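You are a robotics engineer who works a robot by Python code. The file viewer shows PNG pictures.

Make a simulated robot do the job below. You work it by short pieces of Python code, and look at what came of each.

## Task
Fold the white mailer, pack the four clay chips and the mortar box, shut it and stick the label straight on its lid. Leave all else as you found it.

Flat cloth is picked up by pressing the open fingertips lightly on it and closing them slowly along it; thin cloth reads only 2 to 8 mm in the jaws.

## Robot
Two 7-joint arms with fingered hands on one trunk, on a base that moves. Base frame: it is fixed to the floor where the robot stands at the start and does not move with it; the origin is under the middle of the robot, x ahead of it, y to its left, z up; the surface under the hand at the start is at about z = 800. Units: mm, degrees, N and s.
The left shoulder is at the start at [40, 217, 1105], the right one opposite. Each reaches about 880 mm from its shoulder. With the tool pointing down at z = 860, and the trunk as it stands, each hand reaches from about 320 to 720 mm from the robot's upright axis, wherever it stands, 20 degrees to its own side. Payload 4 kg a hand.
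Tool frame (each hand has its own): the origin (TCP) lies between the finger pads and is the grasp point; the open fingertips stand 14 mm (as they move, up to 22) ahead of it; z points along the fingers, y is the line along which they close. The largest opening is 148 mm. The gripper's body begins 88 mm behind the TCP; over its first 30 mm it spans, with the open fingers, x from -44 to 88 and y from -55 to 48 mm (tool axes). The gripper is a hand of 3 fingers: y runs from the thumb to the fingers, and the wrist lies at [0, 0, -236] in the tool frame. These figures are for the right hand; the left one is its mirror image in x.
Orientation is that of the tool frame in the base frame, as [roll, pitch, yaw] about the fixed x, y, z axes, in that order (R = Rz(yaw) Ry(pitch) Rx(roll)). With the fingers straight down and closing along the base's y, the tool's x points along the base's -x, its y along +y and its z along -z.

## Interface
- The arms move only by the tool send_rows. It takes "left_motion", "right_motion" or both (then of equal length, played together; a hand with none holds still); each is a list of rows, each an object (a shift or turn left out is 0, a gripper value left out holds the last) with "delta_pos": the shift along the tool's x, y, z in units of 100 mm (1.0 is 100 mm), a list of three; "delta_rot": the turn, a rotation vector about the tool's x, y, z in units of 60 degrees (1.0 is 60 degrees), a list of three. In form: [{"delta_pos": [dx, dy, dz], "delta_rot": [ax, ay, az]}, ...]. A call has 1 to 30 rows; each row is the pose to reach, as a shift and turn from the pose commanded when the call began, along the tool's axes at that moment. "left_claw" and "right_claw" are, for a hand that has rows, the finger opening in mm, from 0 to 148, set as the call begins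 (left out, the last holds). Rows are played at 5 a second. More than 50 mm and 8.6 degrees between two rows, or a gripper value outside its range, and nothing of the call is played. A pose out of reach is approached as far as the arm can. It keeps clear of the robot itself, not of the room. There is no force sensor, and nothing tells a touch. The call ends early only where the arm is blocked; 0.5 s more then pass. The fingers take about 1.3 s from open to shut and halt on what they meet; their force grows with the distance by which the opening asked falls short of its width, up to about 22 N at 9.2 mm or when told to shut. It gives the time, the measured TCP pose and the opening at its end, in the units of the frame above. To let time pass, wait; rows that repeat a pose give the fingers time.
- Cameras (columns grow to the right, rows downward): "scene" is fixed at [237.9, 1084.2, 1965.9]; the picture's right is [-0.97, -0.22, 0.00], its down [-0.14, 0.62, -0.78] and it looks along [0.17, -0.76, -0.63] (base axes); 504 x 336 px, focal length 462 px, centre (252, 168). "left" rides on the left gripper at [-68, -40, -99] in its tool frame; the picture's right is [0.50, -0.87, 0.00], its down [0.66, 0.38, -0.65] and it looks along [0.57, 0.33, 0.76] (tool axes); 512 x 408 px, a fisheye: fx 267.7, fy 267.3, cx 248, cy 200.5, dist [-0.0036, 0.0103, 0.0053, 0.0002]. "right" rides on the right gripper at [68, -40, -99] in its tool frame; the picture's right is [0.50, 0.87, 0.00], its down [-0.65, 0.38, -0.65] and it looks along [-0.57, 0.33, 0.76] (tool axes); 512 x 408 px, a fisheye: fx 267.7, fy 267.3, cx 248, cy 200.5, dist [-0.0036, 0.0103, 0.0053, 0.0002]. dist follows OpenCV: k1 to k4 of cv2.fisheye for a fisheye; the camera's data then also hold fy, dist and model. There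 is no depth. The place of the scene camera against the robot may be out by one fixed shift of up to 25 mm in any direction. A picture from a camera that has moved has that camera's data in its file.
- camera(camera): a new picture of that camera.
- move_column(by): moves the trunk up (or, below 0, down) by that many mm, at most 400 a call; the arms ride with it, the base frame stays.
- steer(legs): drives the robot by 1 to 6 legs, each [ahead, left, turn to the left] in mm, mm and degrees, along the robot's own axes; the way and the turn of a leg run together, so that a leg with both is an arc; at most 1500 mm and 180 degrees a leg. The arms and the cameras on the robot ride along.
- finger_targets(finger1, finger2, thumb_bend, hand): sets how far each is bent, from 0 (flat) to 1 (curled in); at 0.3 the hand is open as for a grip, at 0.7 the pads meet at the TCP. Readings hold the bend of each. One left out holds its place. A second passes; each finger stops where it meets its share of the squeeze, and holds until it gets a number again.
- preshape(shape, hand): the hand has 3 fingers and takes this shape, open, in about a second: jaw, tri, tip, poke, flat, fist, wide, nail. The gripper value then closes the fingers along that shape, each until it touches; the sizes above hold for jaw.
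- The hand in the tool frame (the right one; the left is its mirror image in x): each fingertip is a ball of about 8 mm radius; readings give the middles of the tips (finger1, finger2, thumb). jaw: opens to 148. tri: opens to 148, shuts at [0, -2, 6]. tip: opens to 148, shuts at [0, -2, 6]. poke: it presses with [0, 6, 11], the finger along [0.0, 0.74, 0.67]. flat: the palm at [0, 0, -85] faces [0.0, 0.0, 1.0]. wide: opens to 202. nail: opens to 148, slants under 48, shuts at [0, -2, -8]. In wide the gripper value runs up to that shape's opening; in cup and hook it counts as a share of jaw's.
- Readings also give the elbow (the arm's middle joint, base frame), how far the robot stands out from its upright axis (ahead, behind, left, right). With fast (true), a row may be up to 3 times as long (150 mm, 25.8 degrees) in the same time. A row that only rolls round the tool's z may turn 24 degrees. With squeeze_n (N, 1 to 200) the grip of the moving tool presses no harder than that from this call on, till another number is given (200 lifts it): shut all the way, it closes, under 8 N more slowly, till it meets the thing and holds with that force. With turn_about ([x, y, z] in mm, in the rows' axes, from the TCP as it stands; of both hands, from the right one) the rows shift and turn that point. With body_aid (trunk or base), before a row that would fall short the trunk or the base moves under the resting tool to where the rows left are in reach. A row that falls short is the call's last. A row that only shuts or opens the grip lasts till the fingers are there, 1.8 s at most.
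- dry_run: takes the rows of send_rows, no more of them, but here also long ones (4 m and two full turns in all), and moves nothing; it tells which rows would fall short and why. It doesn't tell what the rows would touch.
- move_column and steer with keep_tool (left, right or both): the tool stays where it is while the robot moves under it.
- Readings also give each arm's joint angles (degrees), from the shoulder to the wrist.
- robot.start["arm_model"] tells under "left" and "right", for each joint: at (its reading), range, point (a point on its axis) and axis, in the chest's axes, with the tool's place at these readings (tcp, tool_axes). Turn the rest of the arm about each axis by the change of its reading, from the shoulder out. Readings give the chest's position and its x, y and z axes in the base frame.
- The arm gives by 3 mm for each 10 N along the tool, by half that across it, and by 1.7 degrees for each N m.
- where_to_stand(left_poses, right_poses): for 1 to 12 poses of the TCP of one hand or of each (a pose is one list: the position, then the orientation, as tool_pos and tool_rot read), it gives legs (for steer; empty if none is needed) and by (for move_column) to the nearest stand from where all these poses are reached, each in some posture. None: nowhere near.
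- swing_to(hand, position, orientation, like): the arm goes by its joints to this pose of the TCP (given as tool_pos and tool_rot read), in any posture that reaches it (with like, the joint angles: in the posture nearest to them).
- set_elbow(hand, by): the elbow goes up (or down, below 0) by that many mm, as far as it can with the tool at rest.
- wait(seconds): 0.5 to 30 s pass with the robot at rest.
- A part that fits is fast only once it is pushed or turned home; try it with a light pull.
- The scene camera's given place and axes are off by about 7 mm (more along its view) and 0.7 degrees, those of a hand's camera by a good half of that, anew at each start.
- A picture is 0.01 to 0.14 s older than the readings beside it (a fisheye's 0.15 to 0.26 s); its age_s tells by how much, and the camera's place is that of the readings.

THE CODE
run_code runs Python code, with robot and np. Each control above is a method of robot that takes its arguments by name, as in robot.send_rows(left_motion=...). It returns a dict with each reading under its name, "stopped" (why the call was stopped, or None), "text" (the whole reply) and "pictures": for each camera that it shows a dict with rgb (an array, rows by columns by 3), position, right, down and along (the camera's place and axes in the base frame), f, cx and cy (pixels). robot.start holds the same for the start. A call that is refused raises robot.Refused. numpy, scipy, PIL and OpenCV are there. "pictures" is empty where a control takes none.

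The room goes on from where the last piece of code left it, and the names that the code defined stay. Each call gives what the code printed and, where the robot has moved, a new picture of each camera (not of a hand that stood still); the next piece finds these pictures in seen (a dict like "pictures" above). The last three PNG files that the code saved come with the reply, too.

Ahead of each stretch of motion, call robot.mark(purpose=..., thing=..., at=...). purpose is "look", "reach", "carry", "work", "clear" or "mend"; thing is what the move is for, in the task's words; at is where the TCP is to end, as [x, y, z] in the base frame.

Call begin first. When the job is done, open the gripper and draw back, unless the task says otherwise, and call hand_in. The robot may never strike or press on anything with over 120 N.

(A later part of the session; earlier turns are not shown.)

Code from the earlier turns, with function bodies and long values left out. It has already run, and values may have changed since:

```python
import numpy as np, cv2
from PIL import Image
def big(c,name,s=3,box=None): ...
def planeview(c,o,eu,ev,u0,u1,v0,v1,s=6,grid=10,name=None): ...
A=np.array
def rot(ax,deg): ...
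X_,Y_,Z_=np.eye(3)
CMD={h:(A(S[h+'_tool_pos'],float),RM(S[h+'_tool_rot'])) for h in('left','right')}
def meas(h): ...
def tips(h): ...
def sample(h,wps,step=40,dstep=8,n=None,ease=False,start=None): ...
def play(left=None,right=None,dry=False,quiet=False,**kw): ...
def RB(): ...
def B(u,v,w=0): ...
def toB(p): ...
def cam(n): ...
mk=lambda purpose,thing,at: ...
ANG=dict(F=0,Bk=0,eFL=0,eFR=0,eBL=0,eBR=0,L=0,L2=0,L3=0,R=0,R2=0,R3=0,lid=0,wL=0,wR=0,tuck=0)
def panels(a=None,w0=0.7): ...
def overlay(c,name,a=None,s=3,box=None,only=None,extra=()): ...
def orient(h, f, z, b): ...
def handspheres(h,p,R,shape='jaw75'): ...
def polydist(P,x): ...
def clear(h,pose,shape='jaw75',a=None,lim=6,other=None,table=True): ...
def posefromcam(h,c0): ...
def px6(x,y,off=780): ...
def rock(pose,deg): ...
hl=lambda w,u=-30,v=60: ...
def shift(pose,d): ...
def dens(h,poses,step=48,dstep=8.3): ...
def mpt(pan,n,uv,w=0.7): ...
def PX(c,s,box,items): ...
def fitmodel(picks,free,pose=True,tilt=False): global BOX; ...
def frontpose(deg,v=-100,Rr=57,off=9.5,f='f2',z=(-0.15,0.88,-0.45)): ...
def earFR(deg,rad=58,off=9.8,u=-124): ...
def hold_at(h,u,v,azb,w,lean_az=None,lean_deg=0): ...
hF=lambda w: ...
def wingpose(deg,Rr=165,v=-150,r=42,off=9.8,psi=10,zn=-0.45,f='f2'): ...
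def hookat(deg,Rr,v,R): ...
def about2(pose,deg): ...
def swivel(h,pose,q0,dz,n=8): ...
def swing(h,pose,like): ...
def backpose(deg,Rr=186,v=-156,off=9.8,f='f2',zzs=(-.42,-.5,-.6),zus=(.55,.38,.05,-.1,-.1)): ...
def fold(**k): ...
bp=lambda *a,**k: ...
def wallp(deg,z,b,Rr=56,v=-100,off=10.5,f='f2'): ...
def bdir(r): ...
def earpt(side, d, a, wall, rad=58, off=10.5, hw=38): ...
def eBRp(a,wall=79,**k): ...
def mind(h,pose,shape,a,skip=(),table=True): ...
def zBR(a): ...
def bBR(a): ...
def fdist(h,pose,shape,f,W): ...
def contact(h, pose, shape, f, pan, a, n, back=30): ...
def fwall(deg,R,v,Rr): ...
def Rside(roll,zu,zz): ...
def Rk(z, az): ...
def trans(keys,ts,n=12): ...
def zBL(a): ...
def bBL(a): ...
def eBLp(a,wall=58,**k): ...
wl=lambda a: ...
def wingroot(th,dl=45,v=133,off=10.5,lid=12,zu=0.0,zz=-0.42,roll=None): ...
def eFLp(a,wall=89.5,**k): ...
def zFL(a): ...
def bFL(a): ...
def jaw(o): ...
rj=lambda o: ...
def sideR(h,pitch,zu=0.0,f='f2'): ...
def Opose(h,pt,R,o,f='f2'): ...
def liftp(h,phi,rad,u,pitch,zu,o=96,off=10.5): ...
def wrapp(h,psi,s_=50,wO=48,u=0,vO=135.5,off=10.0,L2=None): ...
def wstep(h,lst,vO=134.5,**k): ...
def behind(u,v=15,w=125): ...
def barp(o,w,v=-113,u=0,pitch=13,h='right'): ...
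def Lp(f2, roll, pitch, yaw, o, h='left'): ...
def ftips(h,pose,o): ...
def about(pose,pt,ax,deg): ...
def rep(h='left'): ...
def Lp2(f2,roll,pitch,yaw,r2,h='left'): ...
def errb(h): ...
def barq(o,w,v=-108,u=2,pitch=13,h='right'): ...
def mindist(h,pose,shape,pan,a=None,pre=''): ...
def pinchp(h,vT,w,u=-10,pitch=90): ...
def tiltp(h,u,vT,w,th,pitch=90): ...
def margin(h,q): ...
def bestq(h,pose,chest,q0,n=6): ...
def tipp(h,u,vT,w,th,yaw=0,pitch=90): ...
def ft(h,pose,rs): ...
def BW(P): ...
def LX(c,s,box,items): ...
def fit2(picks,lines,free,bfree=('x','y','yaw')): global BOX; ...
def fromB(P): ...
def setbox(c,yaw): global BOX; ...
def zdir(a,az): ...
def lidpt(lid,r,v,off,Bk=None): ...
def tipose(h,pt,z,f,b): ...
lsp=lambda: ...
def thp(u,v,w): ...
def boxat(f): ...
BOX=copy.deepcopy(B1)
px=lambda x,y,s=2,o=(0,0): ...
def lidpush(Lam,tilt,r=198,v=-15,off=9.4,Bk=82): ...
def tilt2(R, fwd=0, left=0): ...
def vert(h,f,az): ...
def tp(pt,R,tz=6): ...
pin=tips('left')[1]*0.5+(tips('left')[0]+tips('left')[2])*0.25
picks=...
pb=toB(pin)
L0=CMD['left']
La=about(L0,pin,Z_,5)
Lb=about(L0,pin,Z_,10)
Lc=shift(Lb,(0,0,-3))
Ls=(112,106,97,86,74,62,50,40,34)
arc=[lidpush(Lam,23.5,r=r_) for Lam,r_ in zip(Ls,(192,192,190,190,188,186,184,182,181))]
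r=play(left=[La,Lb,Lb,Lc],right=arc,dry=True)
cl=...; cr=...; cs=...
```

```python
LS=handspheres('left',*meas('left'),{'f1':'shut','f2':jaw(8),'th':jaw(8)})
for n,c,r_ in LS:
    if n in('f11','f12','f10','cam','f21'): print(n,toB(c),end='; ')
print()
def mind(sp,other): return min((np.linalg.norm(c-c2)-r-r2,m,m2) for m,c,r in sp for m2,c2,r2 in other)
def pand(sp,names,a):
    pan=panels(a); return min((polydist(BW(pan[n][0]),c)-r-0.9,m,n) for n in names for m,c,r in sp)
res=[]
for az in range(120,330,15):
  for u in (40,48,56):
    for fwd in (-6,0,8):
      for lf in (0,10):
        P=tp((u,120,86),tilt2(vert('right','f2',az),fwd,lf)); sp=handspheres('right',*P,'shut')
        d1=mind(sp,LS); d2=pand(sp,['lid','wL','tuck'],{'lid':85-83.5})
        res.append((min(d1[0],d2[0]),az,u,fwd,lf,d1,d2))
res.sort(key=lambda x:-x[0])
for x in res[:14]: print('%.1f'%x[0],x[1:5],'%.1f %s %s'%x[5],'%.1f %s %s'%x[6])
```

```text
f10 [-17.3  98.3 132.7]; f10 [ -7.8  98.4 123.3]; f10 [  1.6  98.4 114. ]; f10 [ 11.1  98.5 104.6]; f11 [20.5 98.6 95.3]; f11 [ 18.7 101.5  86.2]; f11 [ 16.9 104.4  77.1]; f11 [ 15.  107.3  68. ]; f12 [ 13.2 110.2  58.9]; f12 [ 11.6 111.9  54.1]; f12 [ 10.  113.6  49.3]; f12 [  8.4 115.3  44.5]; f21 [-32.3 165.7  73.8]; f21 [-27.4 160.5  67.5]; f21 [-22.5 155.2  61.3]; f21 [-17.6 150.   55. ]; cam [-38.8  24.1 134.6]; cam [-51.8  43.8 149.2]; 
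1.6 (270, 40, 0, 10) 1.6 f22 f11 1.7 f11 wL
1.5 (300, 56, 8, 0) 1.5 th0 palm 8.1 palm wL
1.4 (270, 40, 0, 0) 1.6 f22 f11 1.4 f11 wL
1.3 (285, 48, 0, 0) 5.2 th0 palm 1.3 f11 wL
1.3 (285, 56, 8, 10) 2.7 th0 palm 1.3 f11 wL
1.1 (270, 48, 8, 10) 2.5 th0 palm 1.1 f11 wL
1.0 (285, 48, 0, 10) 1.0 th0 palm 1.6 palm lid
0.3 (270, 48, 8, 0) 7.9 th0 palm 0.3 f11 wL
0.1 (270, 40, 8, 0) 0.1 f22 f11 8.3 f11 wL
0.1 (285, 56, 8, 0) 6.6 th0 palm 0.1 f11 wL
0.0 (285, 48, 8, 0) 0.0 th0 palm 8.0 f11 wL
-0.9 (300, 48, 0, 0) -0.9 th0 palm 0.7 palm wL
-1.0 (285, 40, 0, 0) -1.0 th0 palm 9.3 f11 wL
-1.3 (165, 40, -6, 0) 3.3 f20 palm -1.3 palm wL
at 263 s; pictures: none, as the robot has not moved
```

```python
Rm=tilt2(vert('right','f2',215),14,0); Rn=tilt2(vert('right','f2',262),6,4)
W=[lidpush(55,22,r=186,v=-10,off=12),tp((85,5,228),Rm),tp((35,45,195),Rn)]
rows=sample('right',W,ease=True,step=45)
for i,P in enumerate(rows):
    o=max(0,148-23*(i+1)); print(toB(P[0]),o,clear('right',P,jaw(o),a={'lid':-15},other=LS,lim=8))
r=play(right=rows,dry=True)
if 'every row is in reach' in r['text']:
    mk('reach','top of the left side wall of the mailer',rows[-1][0])
    play(right=rows,right_claw=0); rep('left'); rep('right')
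    cs=cam('scene'); cl=cam('left'); cr=cam('right'); ANG['lid']=-15
    overlay(cs,'a.png',s=6,box=(205,120,355,285))
    overlay(cl,'b.png',s=2); overlay(cr,'c.png',s=2)
```

```text
[178.5 -13.1 190.3] 125 f10/tuck:-11 th0/tuck:-11 f2tip/lid:-3 palm/tuck:-2 f22/lid:1
[148.2  -9.9 222. ] 102 f11/tuck:-8 th1/tuck:-8 th2/tuck:4 f12/tuck:4 f10/tuck:6 th0/tuck:6
[133.7  -6.6 224.7] 79 th2/tuck:-9 f11/tuck:-8 thtip/tuck:-8 f12/tuck:-8 thtip/lid:-2 f1tip/tuck:1 th2/lid:2 th1/tuck:3
[119.2  -3.2 227.3] 56 f1tip/tuck:-3 f12/tuck:-2 f1tip/lid:1 f11/tuck:4 f12/lid:6
[104.7   0.1 230. ] 33 
[ 90.2   3.5 232.6] 10 
[ 79.1   8.6 230.8] 0 
[ 70.8  15.3 225.3] 0 
[ 62.5  21.9 219.8] 0 
[ 54.2  28.6 214.2] 0 
[ 46.   35.3 208.7] 0 
[ 37.7  41.9 203.2] 0 
[ 34.4  44.6 201. ] 0 
every row is in reach
right fingertips at the last pose, as now bent (base frame): [[522.0, 71.0, 1005.0], [415.0, -20.0, 988.0], [388.0, 119.0, 992.0]]
["right joints allow a turn about the tool's z of: [290.0, -70.0]"]
right pos [ 441.9   56.9 1000.7] err [ 1.6  0.  -0.3] angerr 0.3 open 74.8 bend [0.5, 0.52, 0.49] q [106.2, 4.1, -91.2, 71.0, -115.4, 109.3, -98.4] elb [278.8, -200.7, 1204.4]
left tips [[0.5, 113.1, 43.7], [1.1, 133.1, 34.4], [-6.4, 113.3, 35.6]] err box [-0.6  0.5  3.5] [-0.1 -0.1  0.1] open 12.4 [0.73, 0.66, 0.67]
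right tips [[77.8, 63.1, 200.6], [31.6, 4.9, 191.6], [-1.8, 75.1, 193.7]] err box [ 1.6  0.4 -0.3] [ 0.1 -0.2 -0.1] open 74.8 [0.5, 0.52, 0.49]
at 267 s; pictures: scene, right, a.png, b.png, c.png
```

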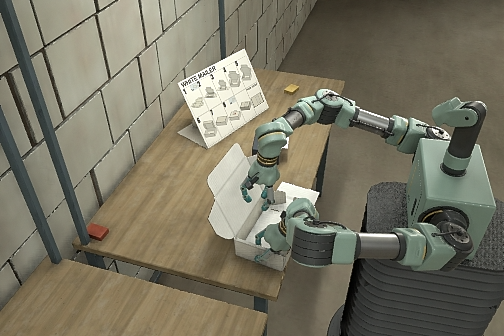

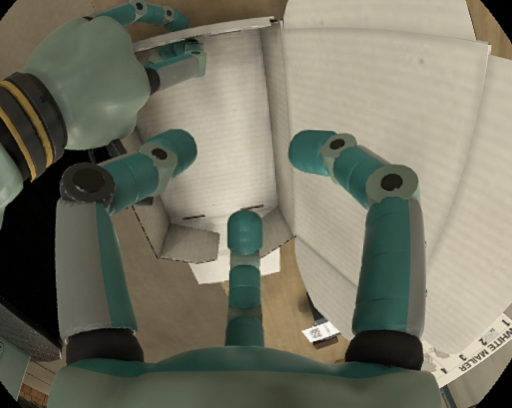

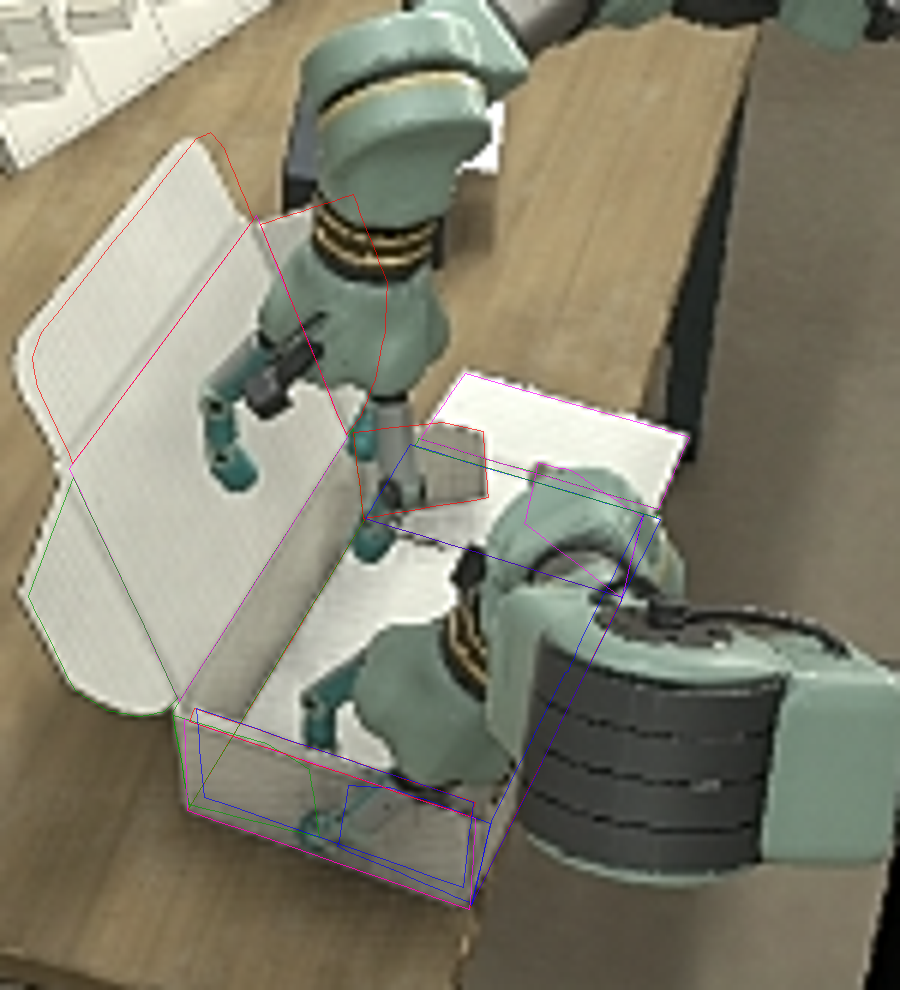

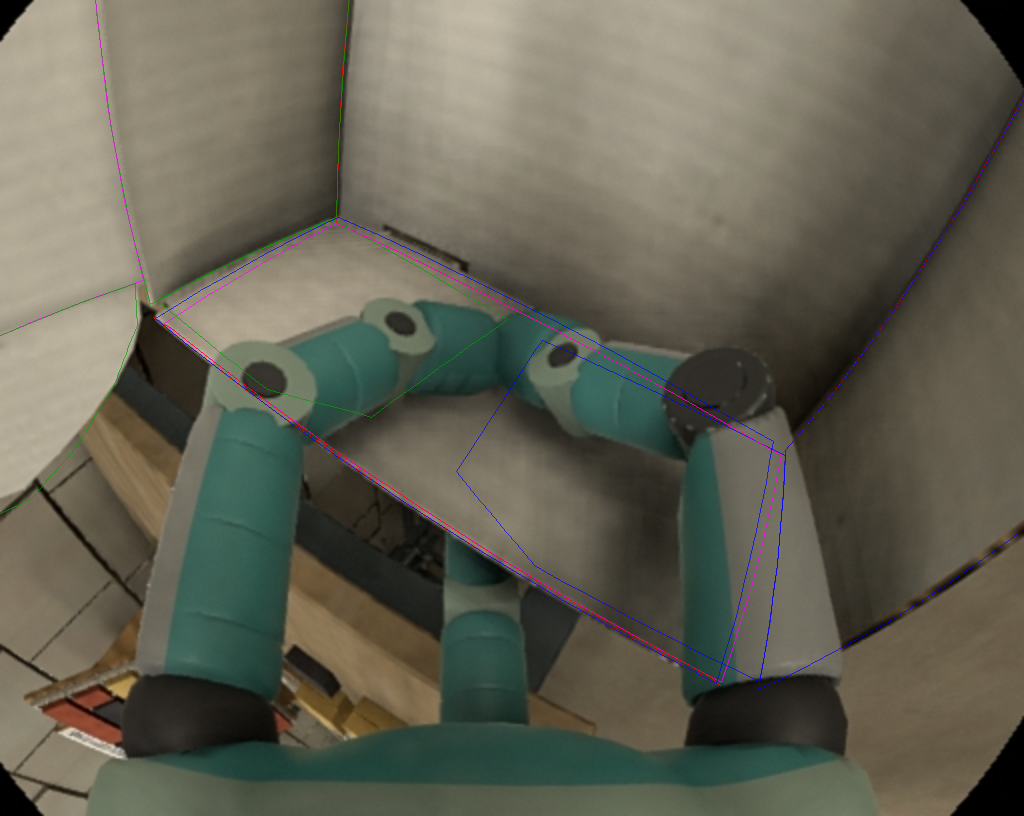

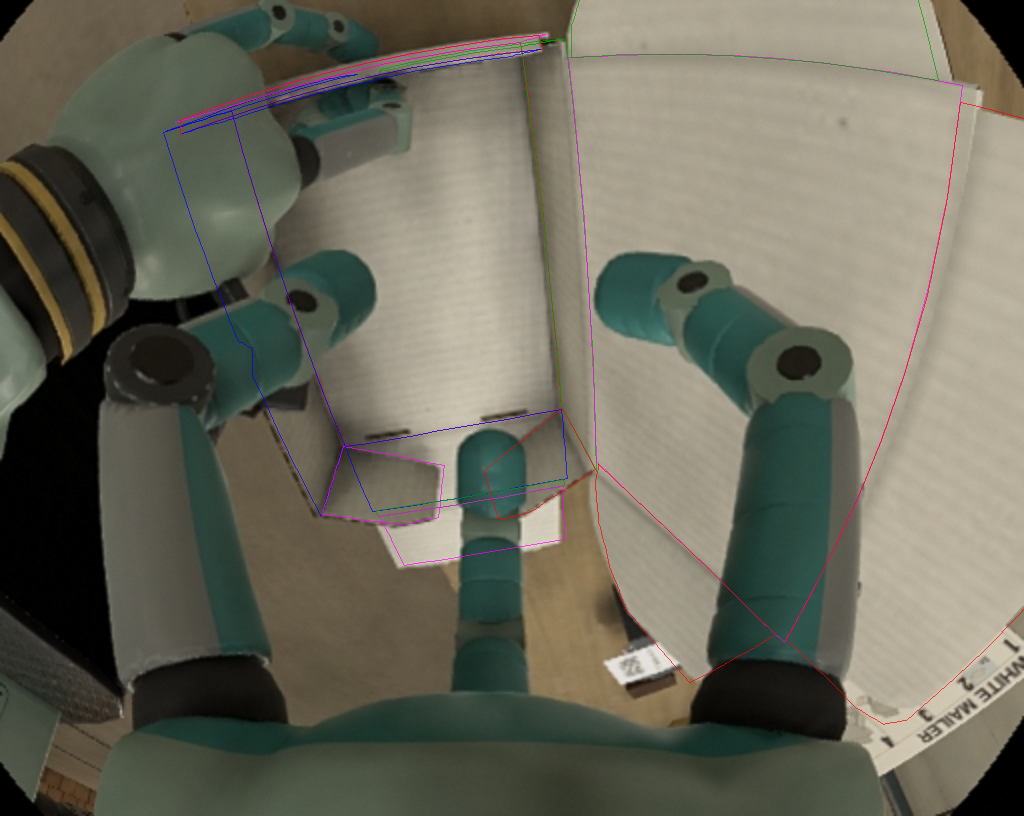

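```python
ANG.update(lid=-15,tuck=-4)
print(toB(cr['position']))
planeview(cr,B(0,0,76),RB()@X_,RB()@Y_,-40,110,95,150,s=8,grid=10,name='a.png')
planeview(cl,B(0,119.5,0),RB()@X_,Z_,-90,95,-12,95,s=6,grid=10,name='b.png')
planeview(cl,B(0,0,1.5),RB()@X_,RB()@Y_,10,90,100,135,s=12,grid=5,name='c.png')
print(toB(cl['position']))
```

```text
[ 35.8 116.  307.8]
[-37.4  29.4 123.5]
at 267 s; pictures: a.png, b.png, c.png
```

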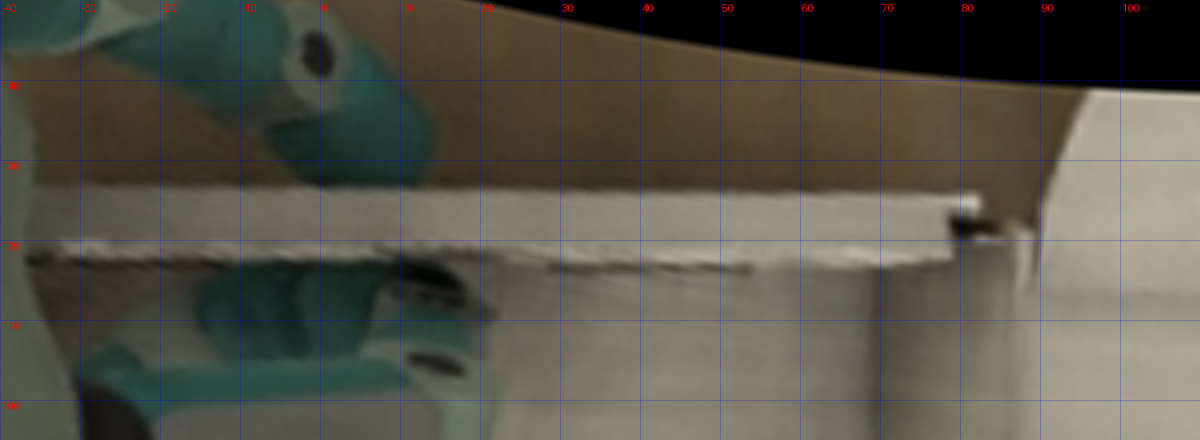

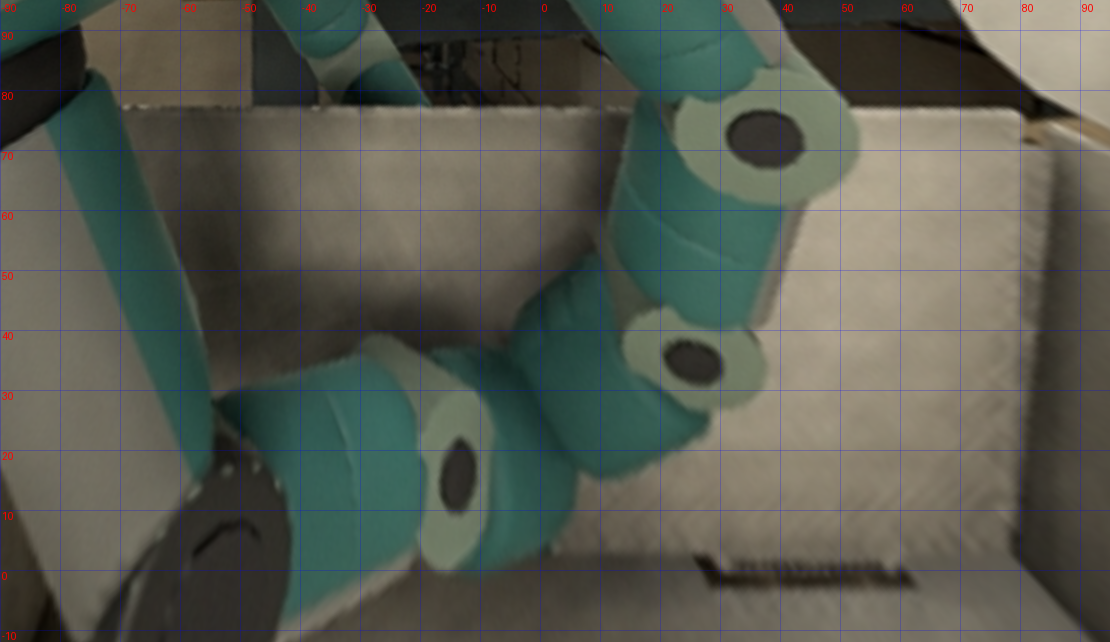

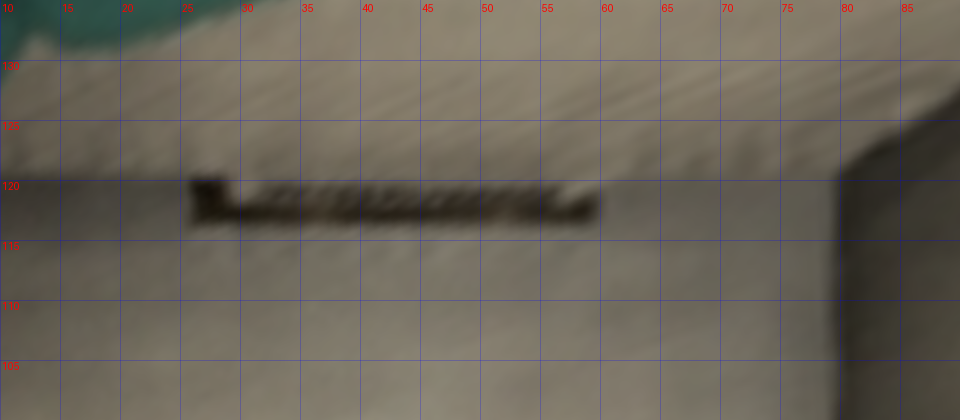

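```python
def avg(n,k=6):
    cs_=[cam(n) for _ in range(k)]; c=dict(cs_[0]); c['rgb']=np.mean([x['rgb'].astype(float) for x in cs_],0).round().astype(np.uint8); return c
def enh(c,name,box,s=12,lo=None,hi=None):
    a=c['rgb'][box[1]:box[3],box[0]:box[2]].astype(float); lo=np.percentile(a,0.5) if lo is None else lo; hi=np.percentile(a,99.8) if hi is None else hi
    a=np.clip((a-lo)/(hi-lo)*255,0,255).astype(np.uint8); Image.fromarray(a).resize((a.shape[1]*s,a.shape[0]*s),Image.LANCZOS).save(name)
cl=avg('left'); cr=avg('right'); cl_before=cl
enh(cl,'a.png',(62,135,132,195),14); enh(cl,'b.png',(160,100,245,150),12); enh(cr,'c.png',(215,5,300,50),12)
```

```text
at 269 s; pictures: a.png, b.png, c.png
```

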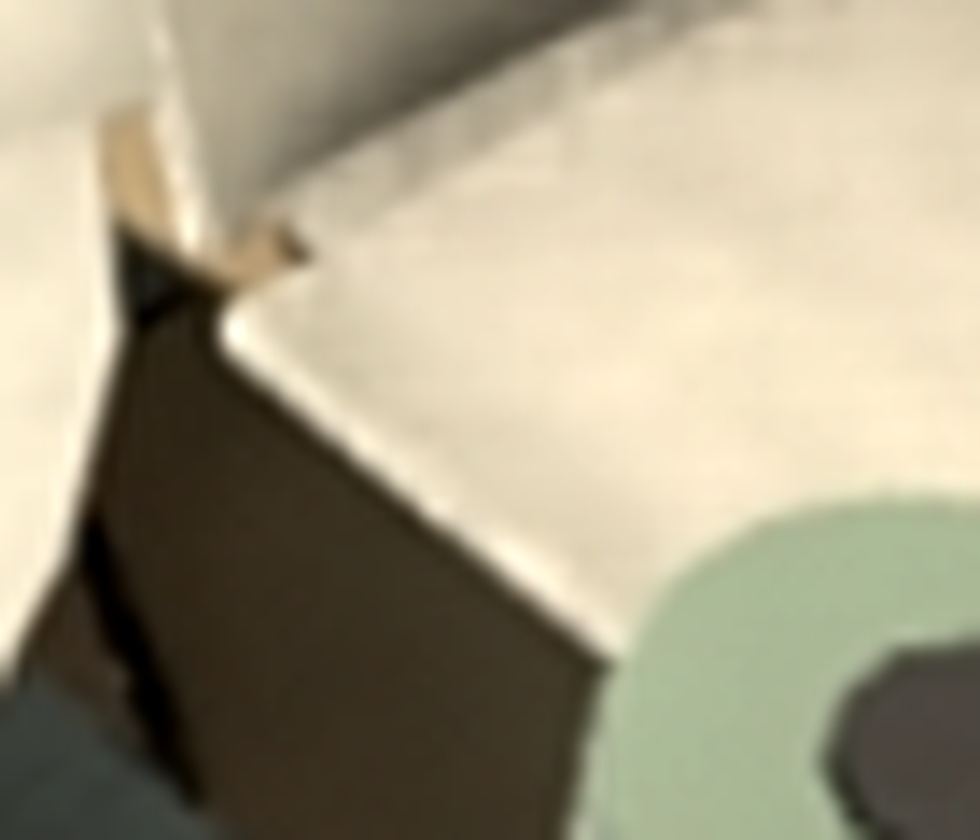

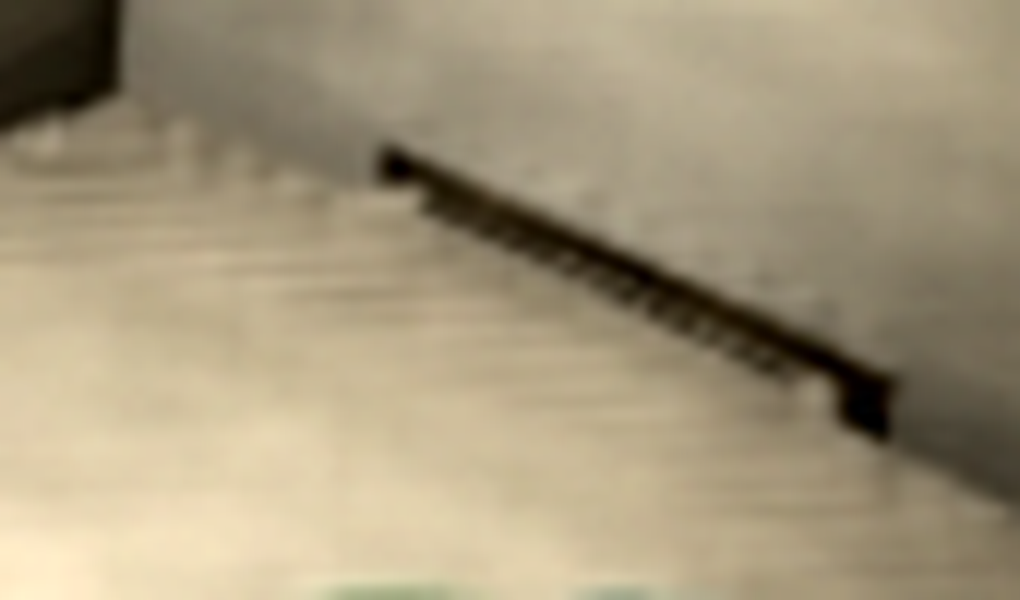

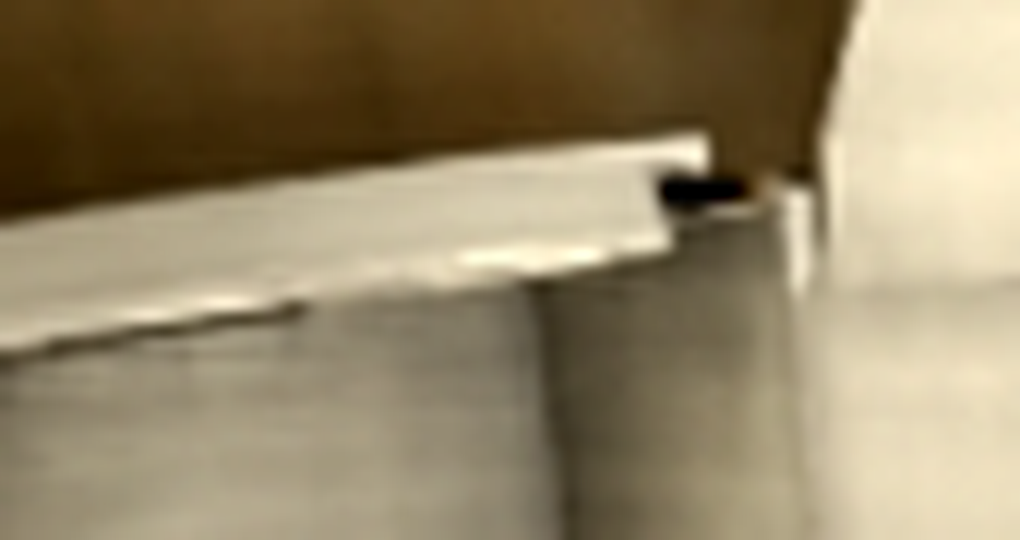

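```python
ANG.update(L2=60,L3=119)
res=[]
for az in (260,270,280):
  for u in (50,56,62):
    for fwd in (-6,-3,0):
        for w in (86,78):
            P=tp((u,114.5,w),tilt2(vert('right','f2',az),fwd,0)); sp=handspheres('right',*P,'shut')
            d1=mind(sp,LS); d2=pand(sp,['lid','wL','tuck','Bk'],{})
            if w==78: res.append((min(d1[0],d2[0]),az,u,fwd,w,d1,d2))
res.sort(key=lambda x:-x[0])
for x in res[:14]: print('%.1f'%x[0],x[1:5],'%.1f %s %s'%x[5],'%.1f %s %s'%x[6])
```

```text
6.0 (280, 50, -3, 78) 6.0 th2 f11 6.3 f11 wL
5.6 (280, 50, 0, 78) 5.6 th2 f11 9.1 f11 wL
4.4 (270, 50, 0, 78) 9.0 th2 f11 4.4 f11 wL
3.5 (280, 50, -6, 78) 6.5 th2 f11 3.5 f11 wL
3.5 (280, 56, 0, 78) 8.5 th2 f11 3.5 f11 wL
1.5 (270, 50, -3, 78) 9.4 th2 f11 1.5 f11 wL
1.0 (260, 50, 0, 78) 8.7 f22 f11 1.0 f11 wL
0.7 (280, 56, -3, 78) 9.1 th1 f11 0.7 f11 wL
-1.2 (270, 56, 0, 78) 12.5 th2 f11 -1.2 f11 wL
-1.3 (270, 50, -6, 78) 9.8 th2 f11 -1.3 f11 wL
-2.0 (260, 50, -3, 78) 9.3 f22 f11 -2.0 f11 wL
-2.1 (280, 56, -6, 78) 9.7 th1 f11 -2.1 f11 wL
-2.1 (280, 62, 0, 78) 10.6 th1 f11 -2.1 f11 wL
-4.1 (270, 56, -3, 78) 13.0 th2 f11 -4.1 f11 wL
at 269 s; pictures: none, as the robot has not moved
```

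```python
Rt=vert('right','f2',271)
W=[tp((47,100,165),Rt),tp((48,114.5,125),Rt),tp((48,114.5,95),Rt)]
rows=sample('right',W,ease=True,step=30)
for i,P in enumerate(rows):
    o=max(0,75-15*(i+1)); print(toB(P[0]),o,clear('right',P,jaw(o),other=LS,lim=6))
mk('reach','top of the left side wall of the mailer',rows[-1][0])
play(right=rows,right_claw=0); rep('left'); rep('right')
cr=cam('right'); overlay(cr,'c.png',s=2)
```

```text
[ 37.6  58.7 193.3] 60 
[ 43.   82.3 180.5] 45 
[ 47.2 102.3 164.5] 30 
[ 47.8 111.7 138.8] 15 
[ 48.  114.5 111.9] 0 th1/o_palm:11 thtip/o_f11:12 f2tip/o_f11:13 th2/o_f11:13 f22/o_f11:13 th0/o_palm:15 th2/o_f10:15
[ 48.  114.5 101. ] 0 th2/o_f11:10 f22/o_f11:10 thtip/o_f11:10 f2tip/o_f11:11 th1/o_palm:11 th0/o_palm:12 th2/o_f10:13 th1/o_f10:14
["right joints allow a turn about the tool's z of: [310.0, -50.0]"]
right pos [470.1 121.5 901. ] err [ 2.7 -1.2  0. ] angerr 0.2 open 0.0 bend [0.71, 0.71, 0.7] q [96.9, -16.0, -99.6, 35.0, -111.4, 107.8, -123.2] elb [265.2, -74.5, 1139.9]
left tips [[0.5, 113.6, 43.5], [1.1, 133.6, 34.2], [-6.4, 113.8, 35.4]] err box [-0.6  1.1  3.3] [-0.1 -0.1  0.1] open 12.6 [0.73, 0.66, 0.67]
right tips [[56.3, 117.8, 96.6], [51.0, 108.3, 95.6], [45.9, 116.4, 95.9]] err box [ 2.8 -0.7  0. ] [-0.1 -0.  -0.2] open 0.0 [0.71, 0.71, 0.7]
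at 271 s; pictures: scene, right, c.png
```

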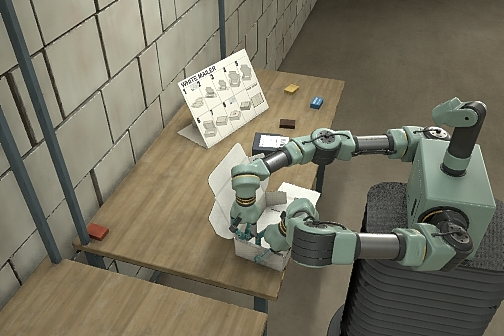

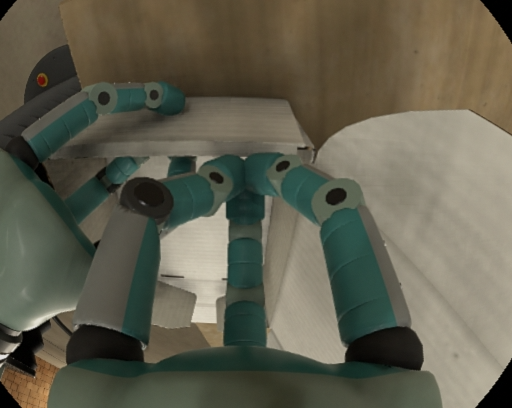

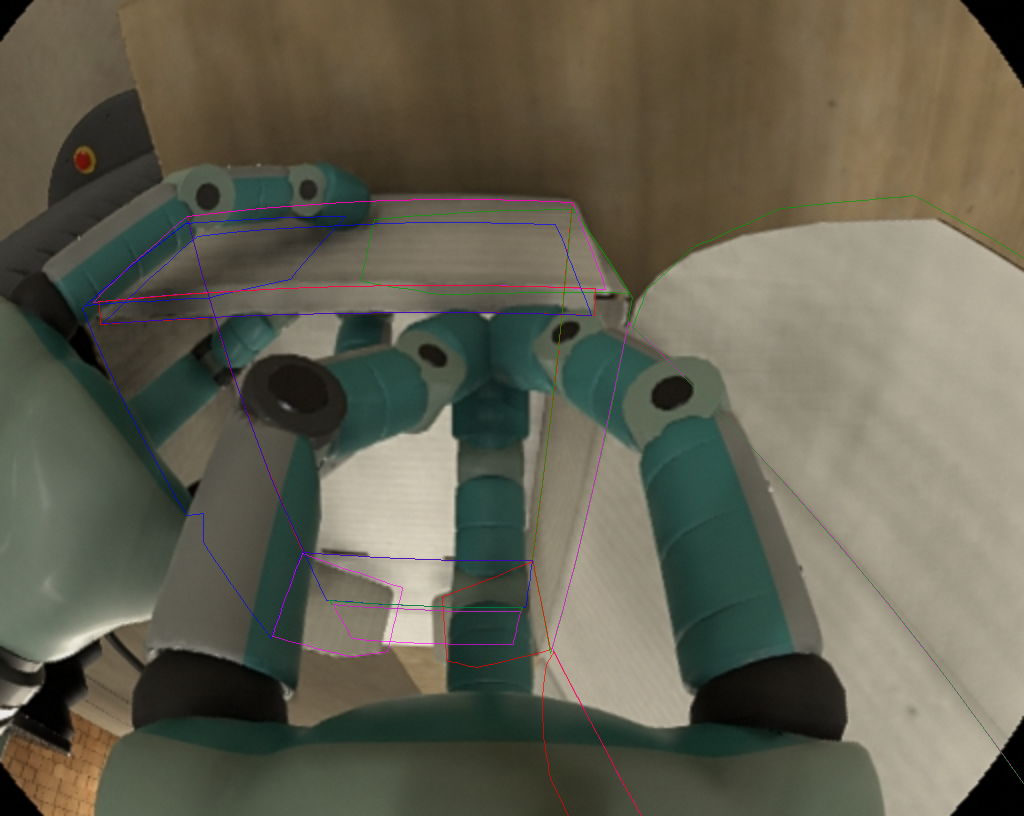

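```python
P0=shift(CMD['right'],RB()@A([0,1.3,0])); e0=errb('right')
def tabview(name='a.png'):
    c=avg('left',3)
    a=planeview(c,B(0,119.5,0),RB()@X_,Z_,-30,95,-12,95,s=7,grid=10); b=planeview(c,B(0,0,1.5),RB()@X_,RB()@Y_,15,88,108,130,s=12,grid=5)
    im=Image.new('RGB',(max(a.width,b.width),a.height+b.height)); im.paste(a,(0,0)); im.paste(b,(0,a.height)); im.save(name); return c
mk('work','top of the left side wall: press the tabs into their slots',shift(P0,(0,0,-24))[0])
play(right=[shift(P0,(0,0,-d)) for d in (8,14,19,24)],quiet=True); rep('left'); rep('right'); print('F~',(errb('right')-e0)[2]*3.3)
cl=tabview(); cr=cam('right'); big(cr,'c.png',2)
```

```text
left tips [[-0.1, 113.4, 44.5], [-0.0, 134.9, 34.1], [-8.2, 114.1, 35.4]] err box [-2.3  1.3  3.3] [-0.  -0.1  0. ] open 12.3 [0.73, 0.66, 0.67]
right tips [[54.4, 116.7, 87.0], [49.3, 108.8, 86.5], [43.0, 117.5, 88.2]] err box [ 0.1 -1.1 15.1] [ 0.4 -0.3 -0.2] open 0.0 [0.71, 0.71, 0.72]
F~ 49.830000000000084
at 273 s; pictures: scene, right, a.png, c.png
```

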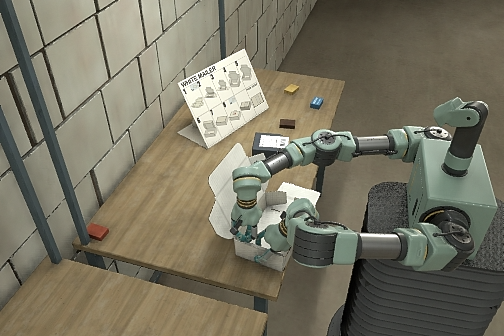

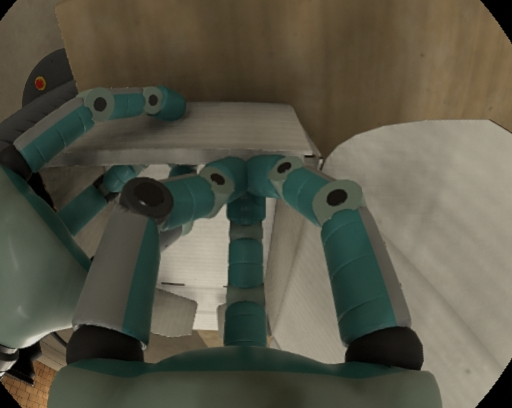

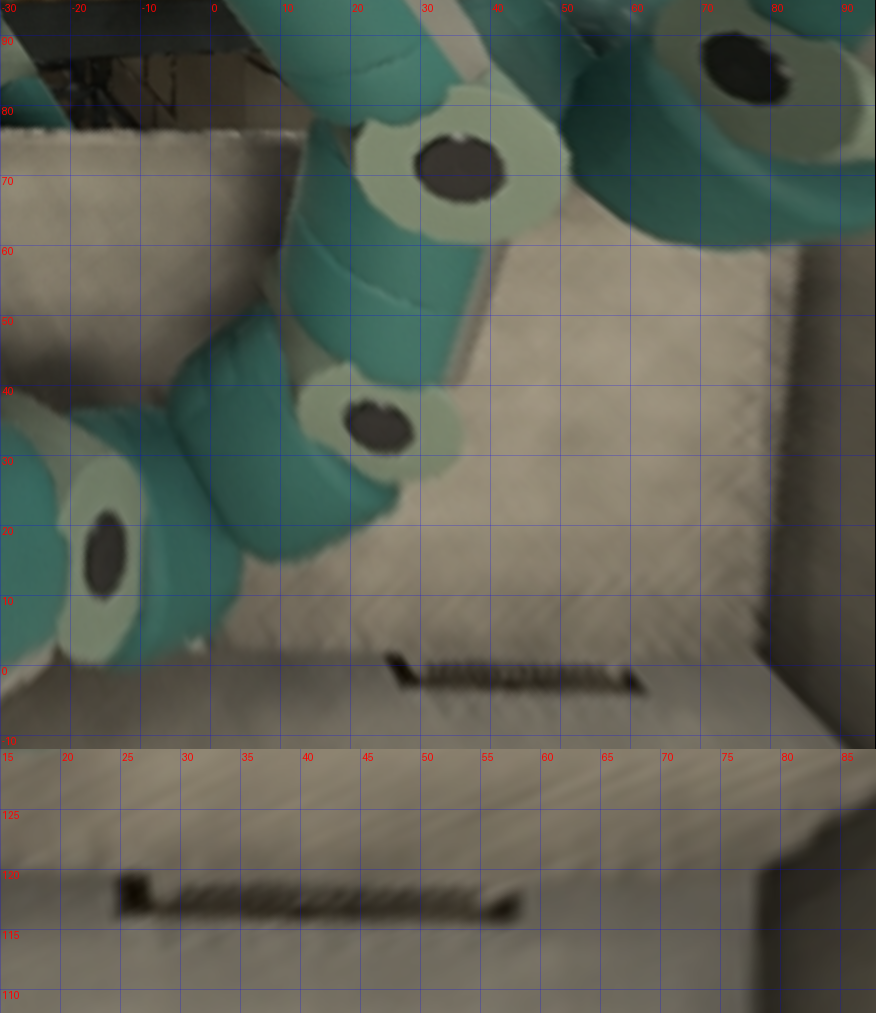

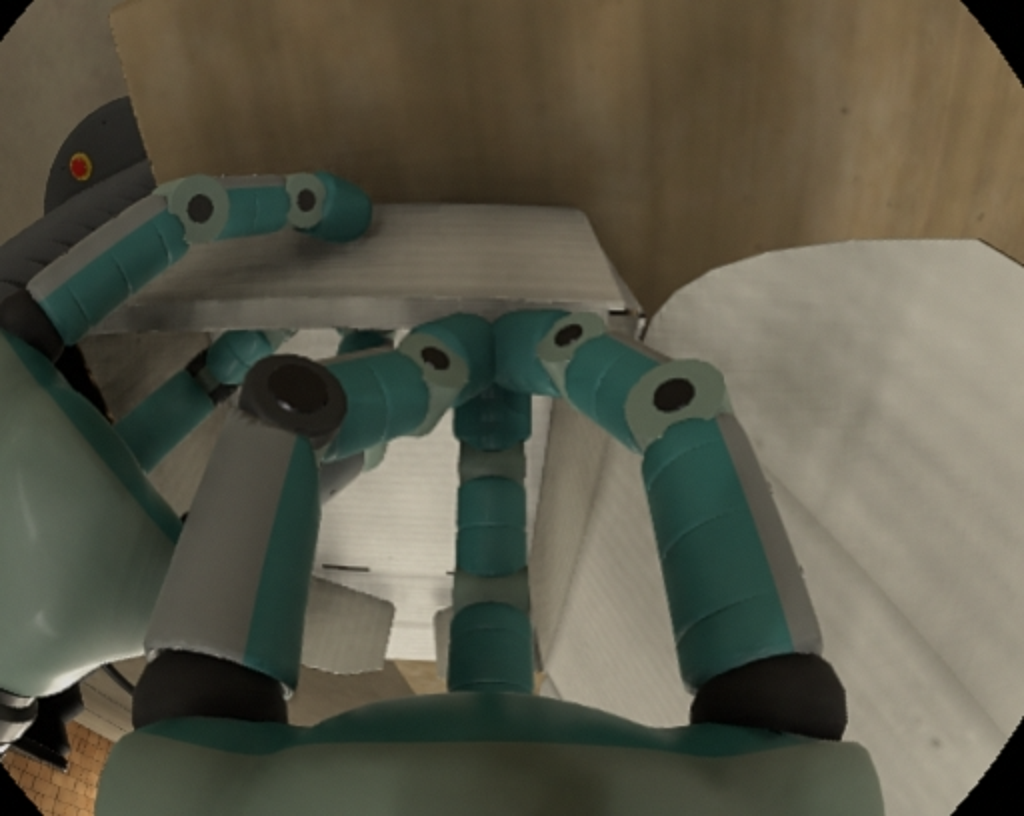

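```python
mk('work','top of the left side wall: press the tabs into their slots',shift(P0,(0,0,-31))[0])
play(right=[shift(P0,(0,0,-d)) for d in (28,31)],quiet=True); rep('left'); rep('right'); print('F~',(errb('right')-e0)[2]*3.3)
cl=tabview(); cr=cam('right'); big(cr,'c.png',2); enh(cl,'b.png',(160,100,245,150),12)
```

```text
left tips [[-0.4, 112.9, 42.9], [0.5, 133.7, 33.4], [-8.5, 113.6, 33.8]] err box [-2.7  0.8  1.7] [ 0.1 -0.   0.1] open 12.3 [0.72, 0.66, 0.67]
right tips [[53.3, 116.8, 84.8], [47.7, 109.1, 84.2], [42.6, 116.9, 85.7]] err box [-1.4 -0.9 19.9] [ 0.7 -0.3 -0.3] open 0.0 [0.71, 0.7, 0.72]
F~ 65.66999999999993
at 274 s; pictures: scene, a.png, c.png, b.png
```

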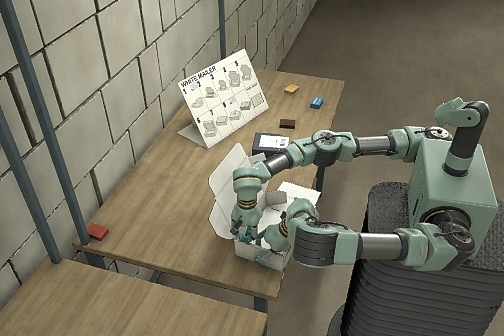

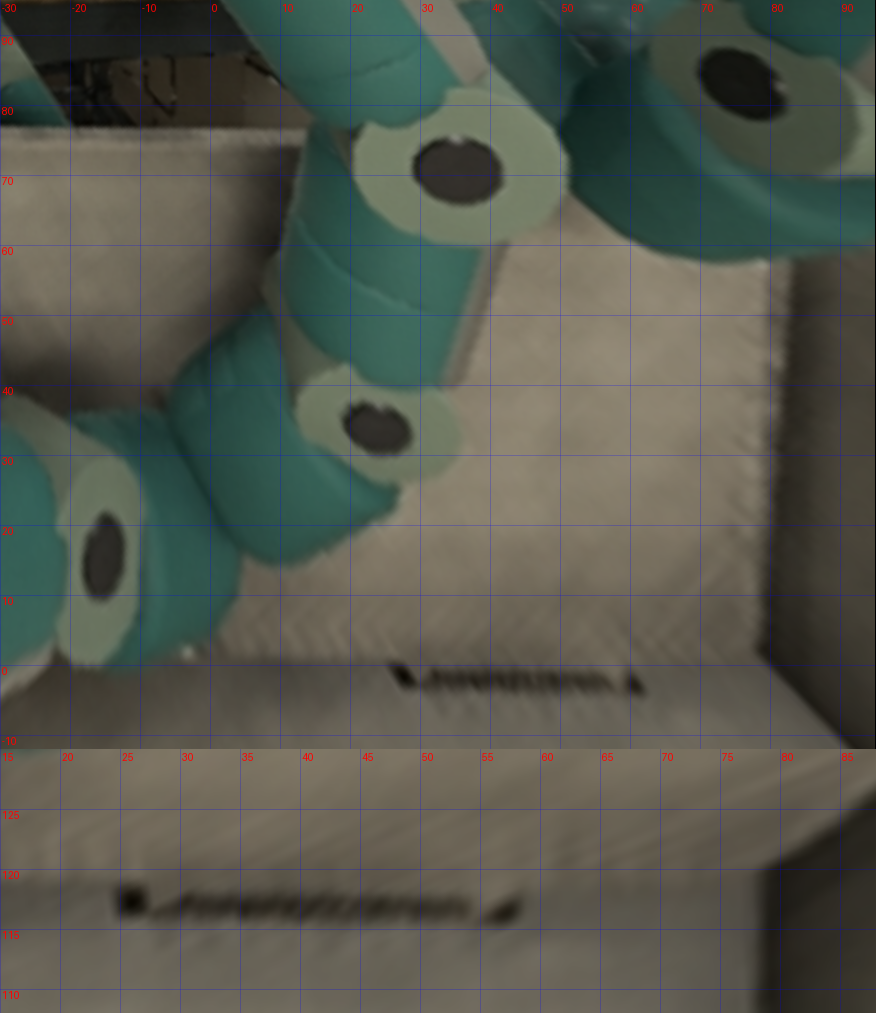

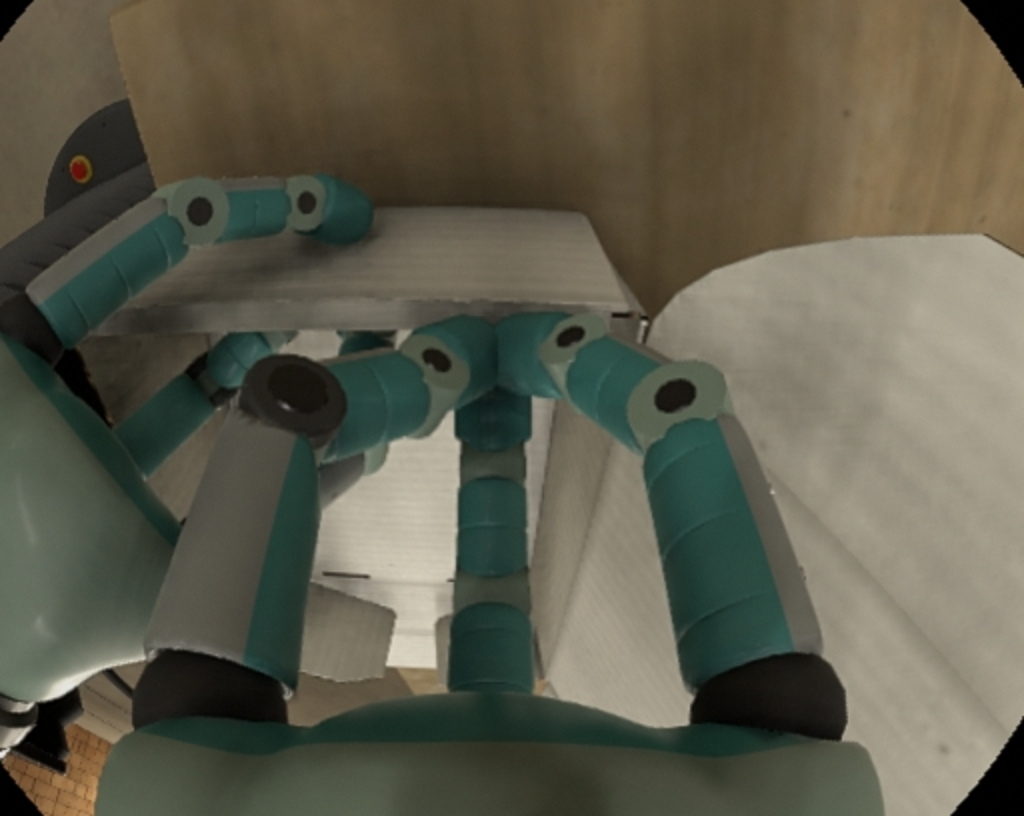

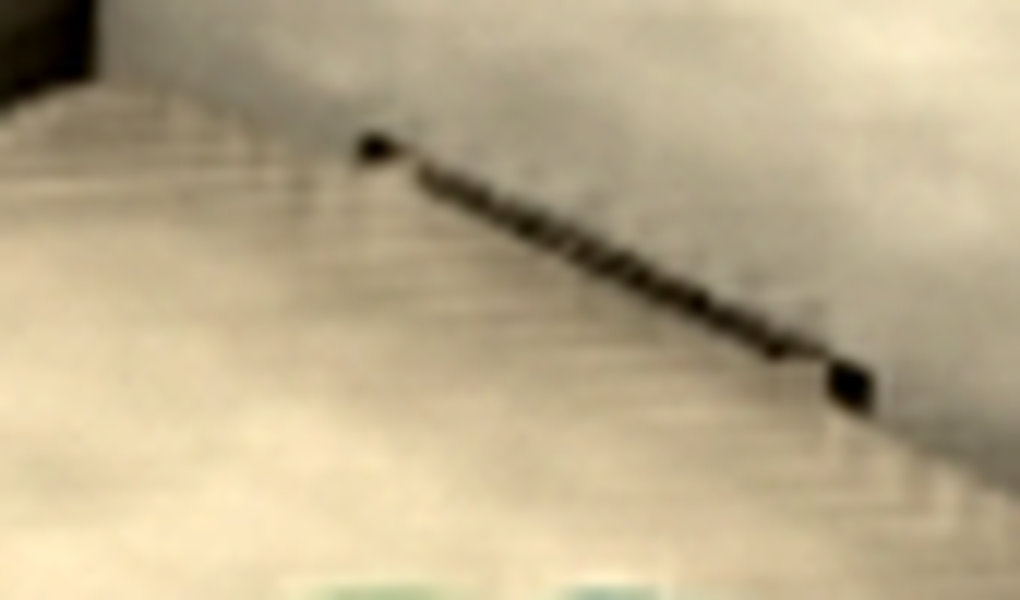

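```python
mk('work','top of the left side wall: press the tabs into their slots',shift(P0,(0,0,-36))[0])
play(right=[shift(P0,(0,0,-d)) for d in (34,36)],quiet=True); rep('left'); rep('right'); print('F~',(errb('right')-e0)[2]*3.3)
cl=tabview(); cr=cam('right'); big(cr,'c.png',2); enh(cl,'b.png',(160,100,245,150),12)
```

```text
left tips [[-0.4, 113.0, 42.7], [0.5, 133.8, 33.2], [-8.5, 113.7, 33.6]] err box [-2.7  0.9  1.5] [ 0.1 -0.2  0.3] open 12.3 [0.72, 0.66, 0.67]
right tips [[53.3, 117.1, 84.6], [47.9, 110.3, 83.9], [43.6, 118.2, 86.5]] err box [-1.3  0.4 24.6] [ 0.8 -0.4 -0.3] open 0.0 [0.71, 0.7, 0.72]
F~ 81.18000000000009
at 274 s; pictures: scene, a.png, c.png, b.png
```

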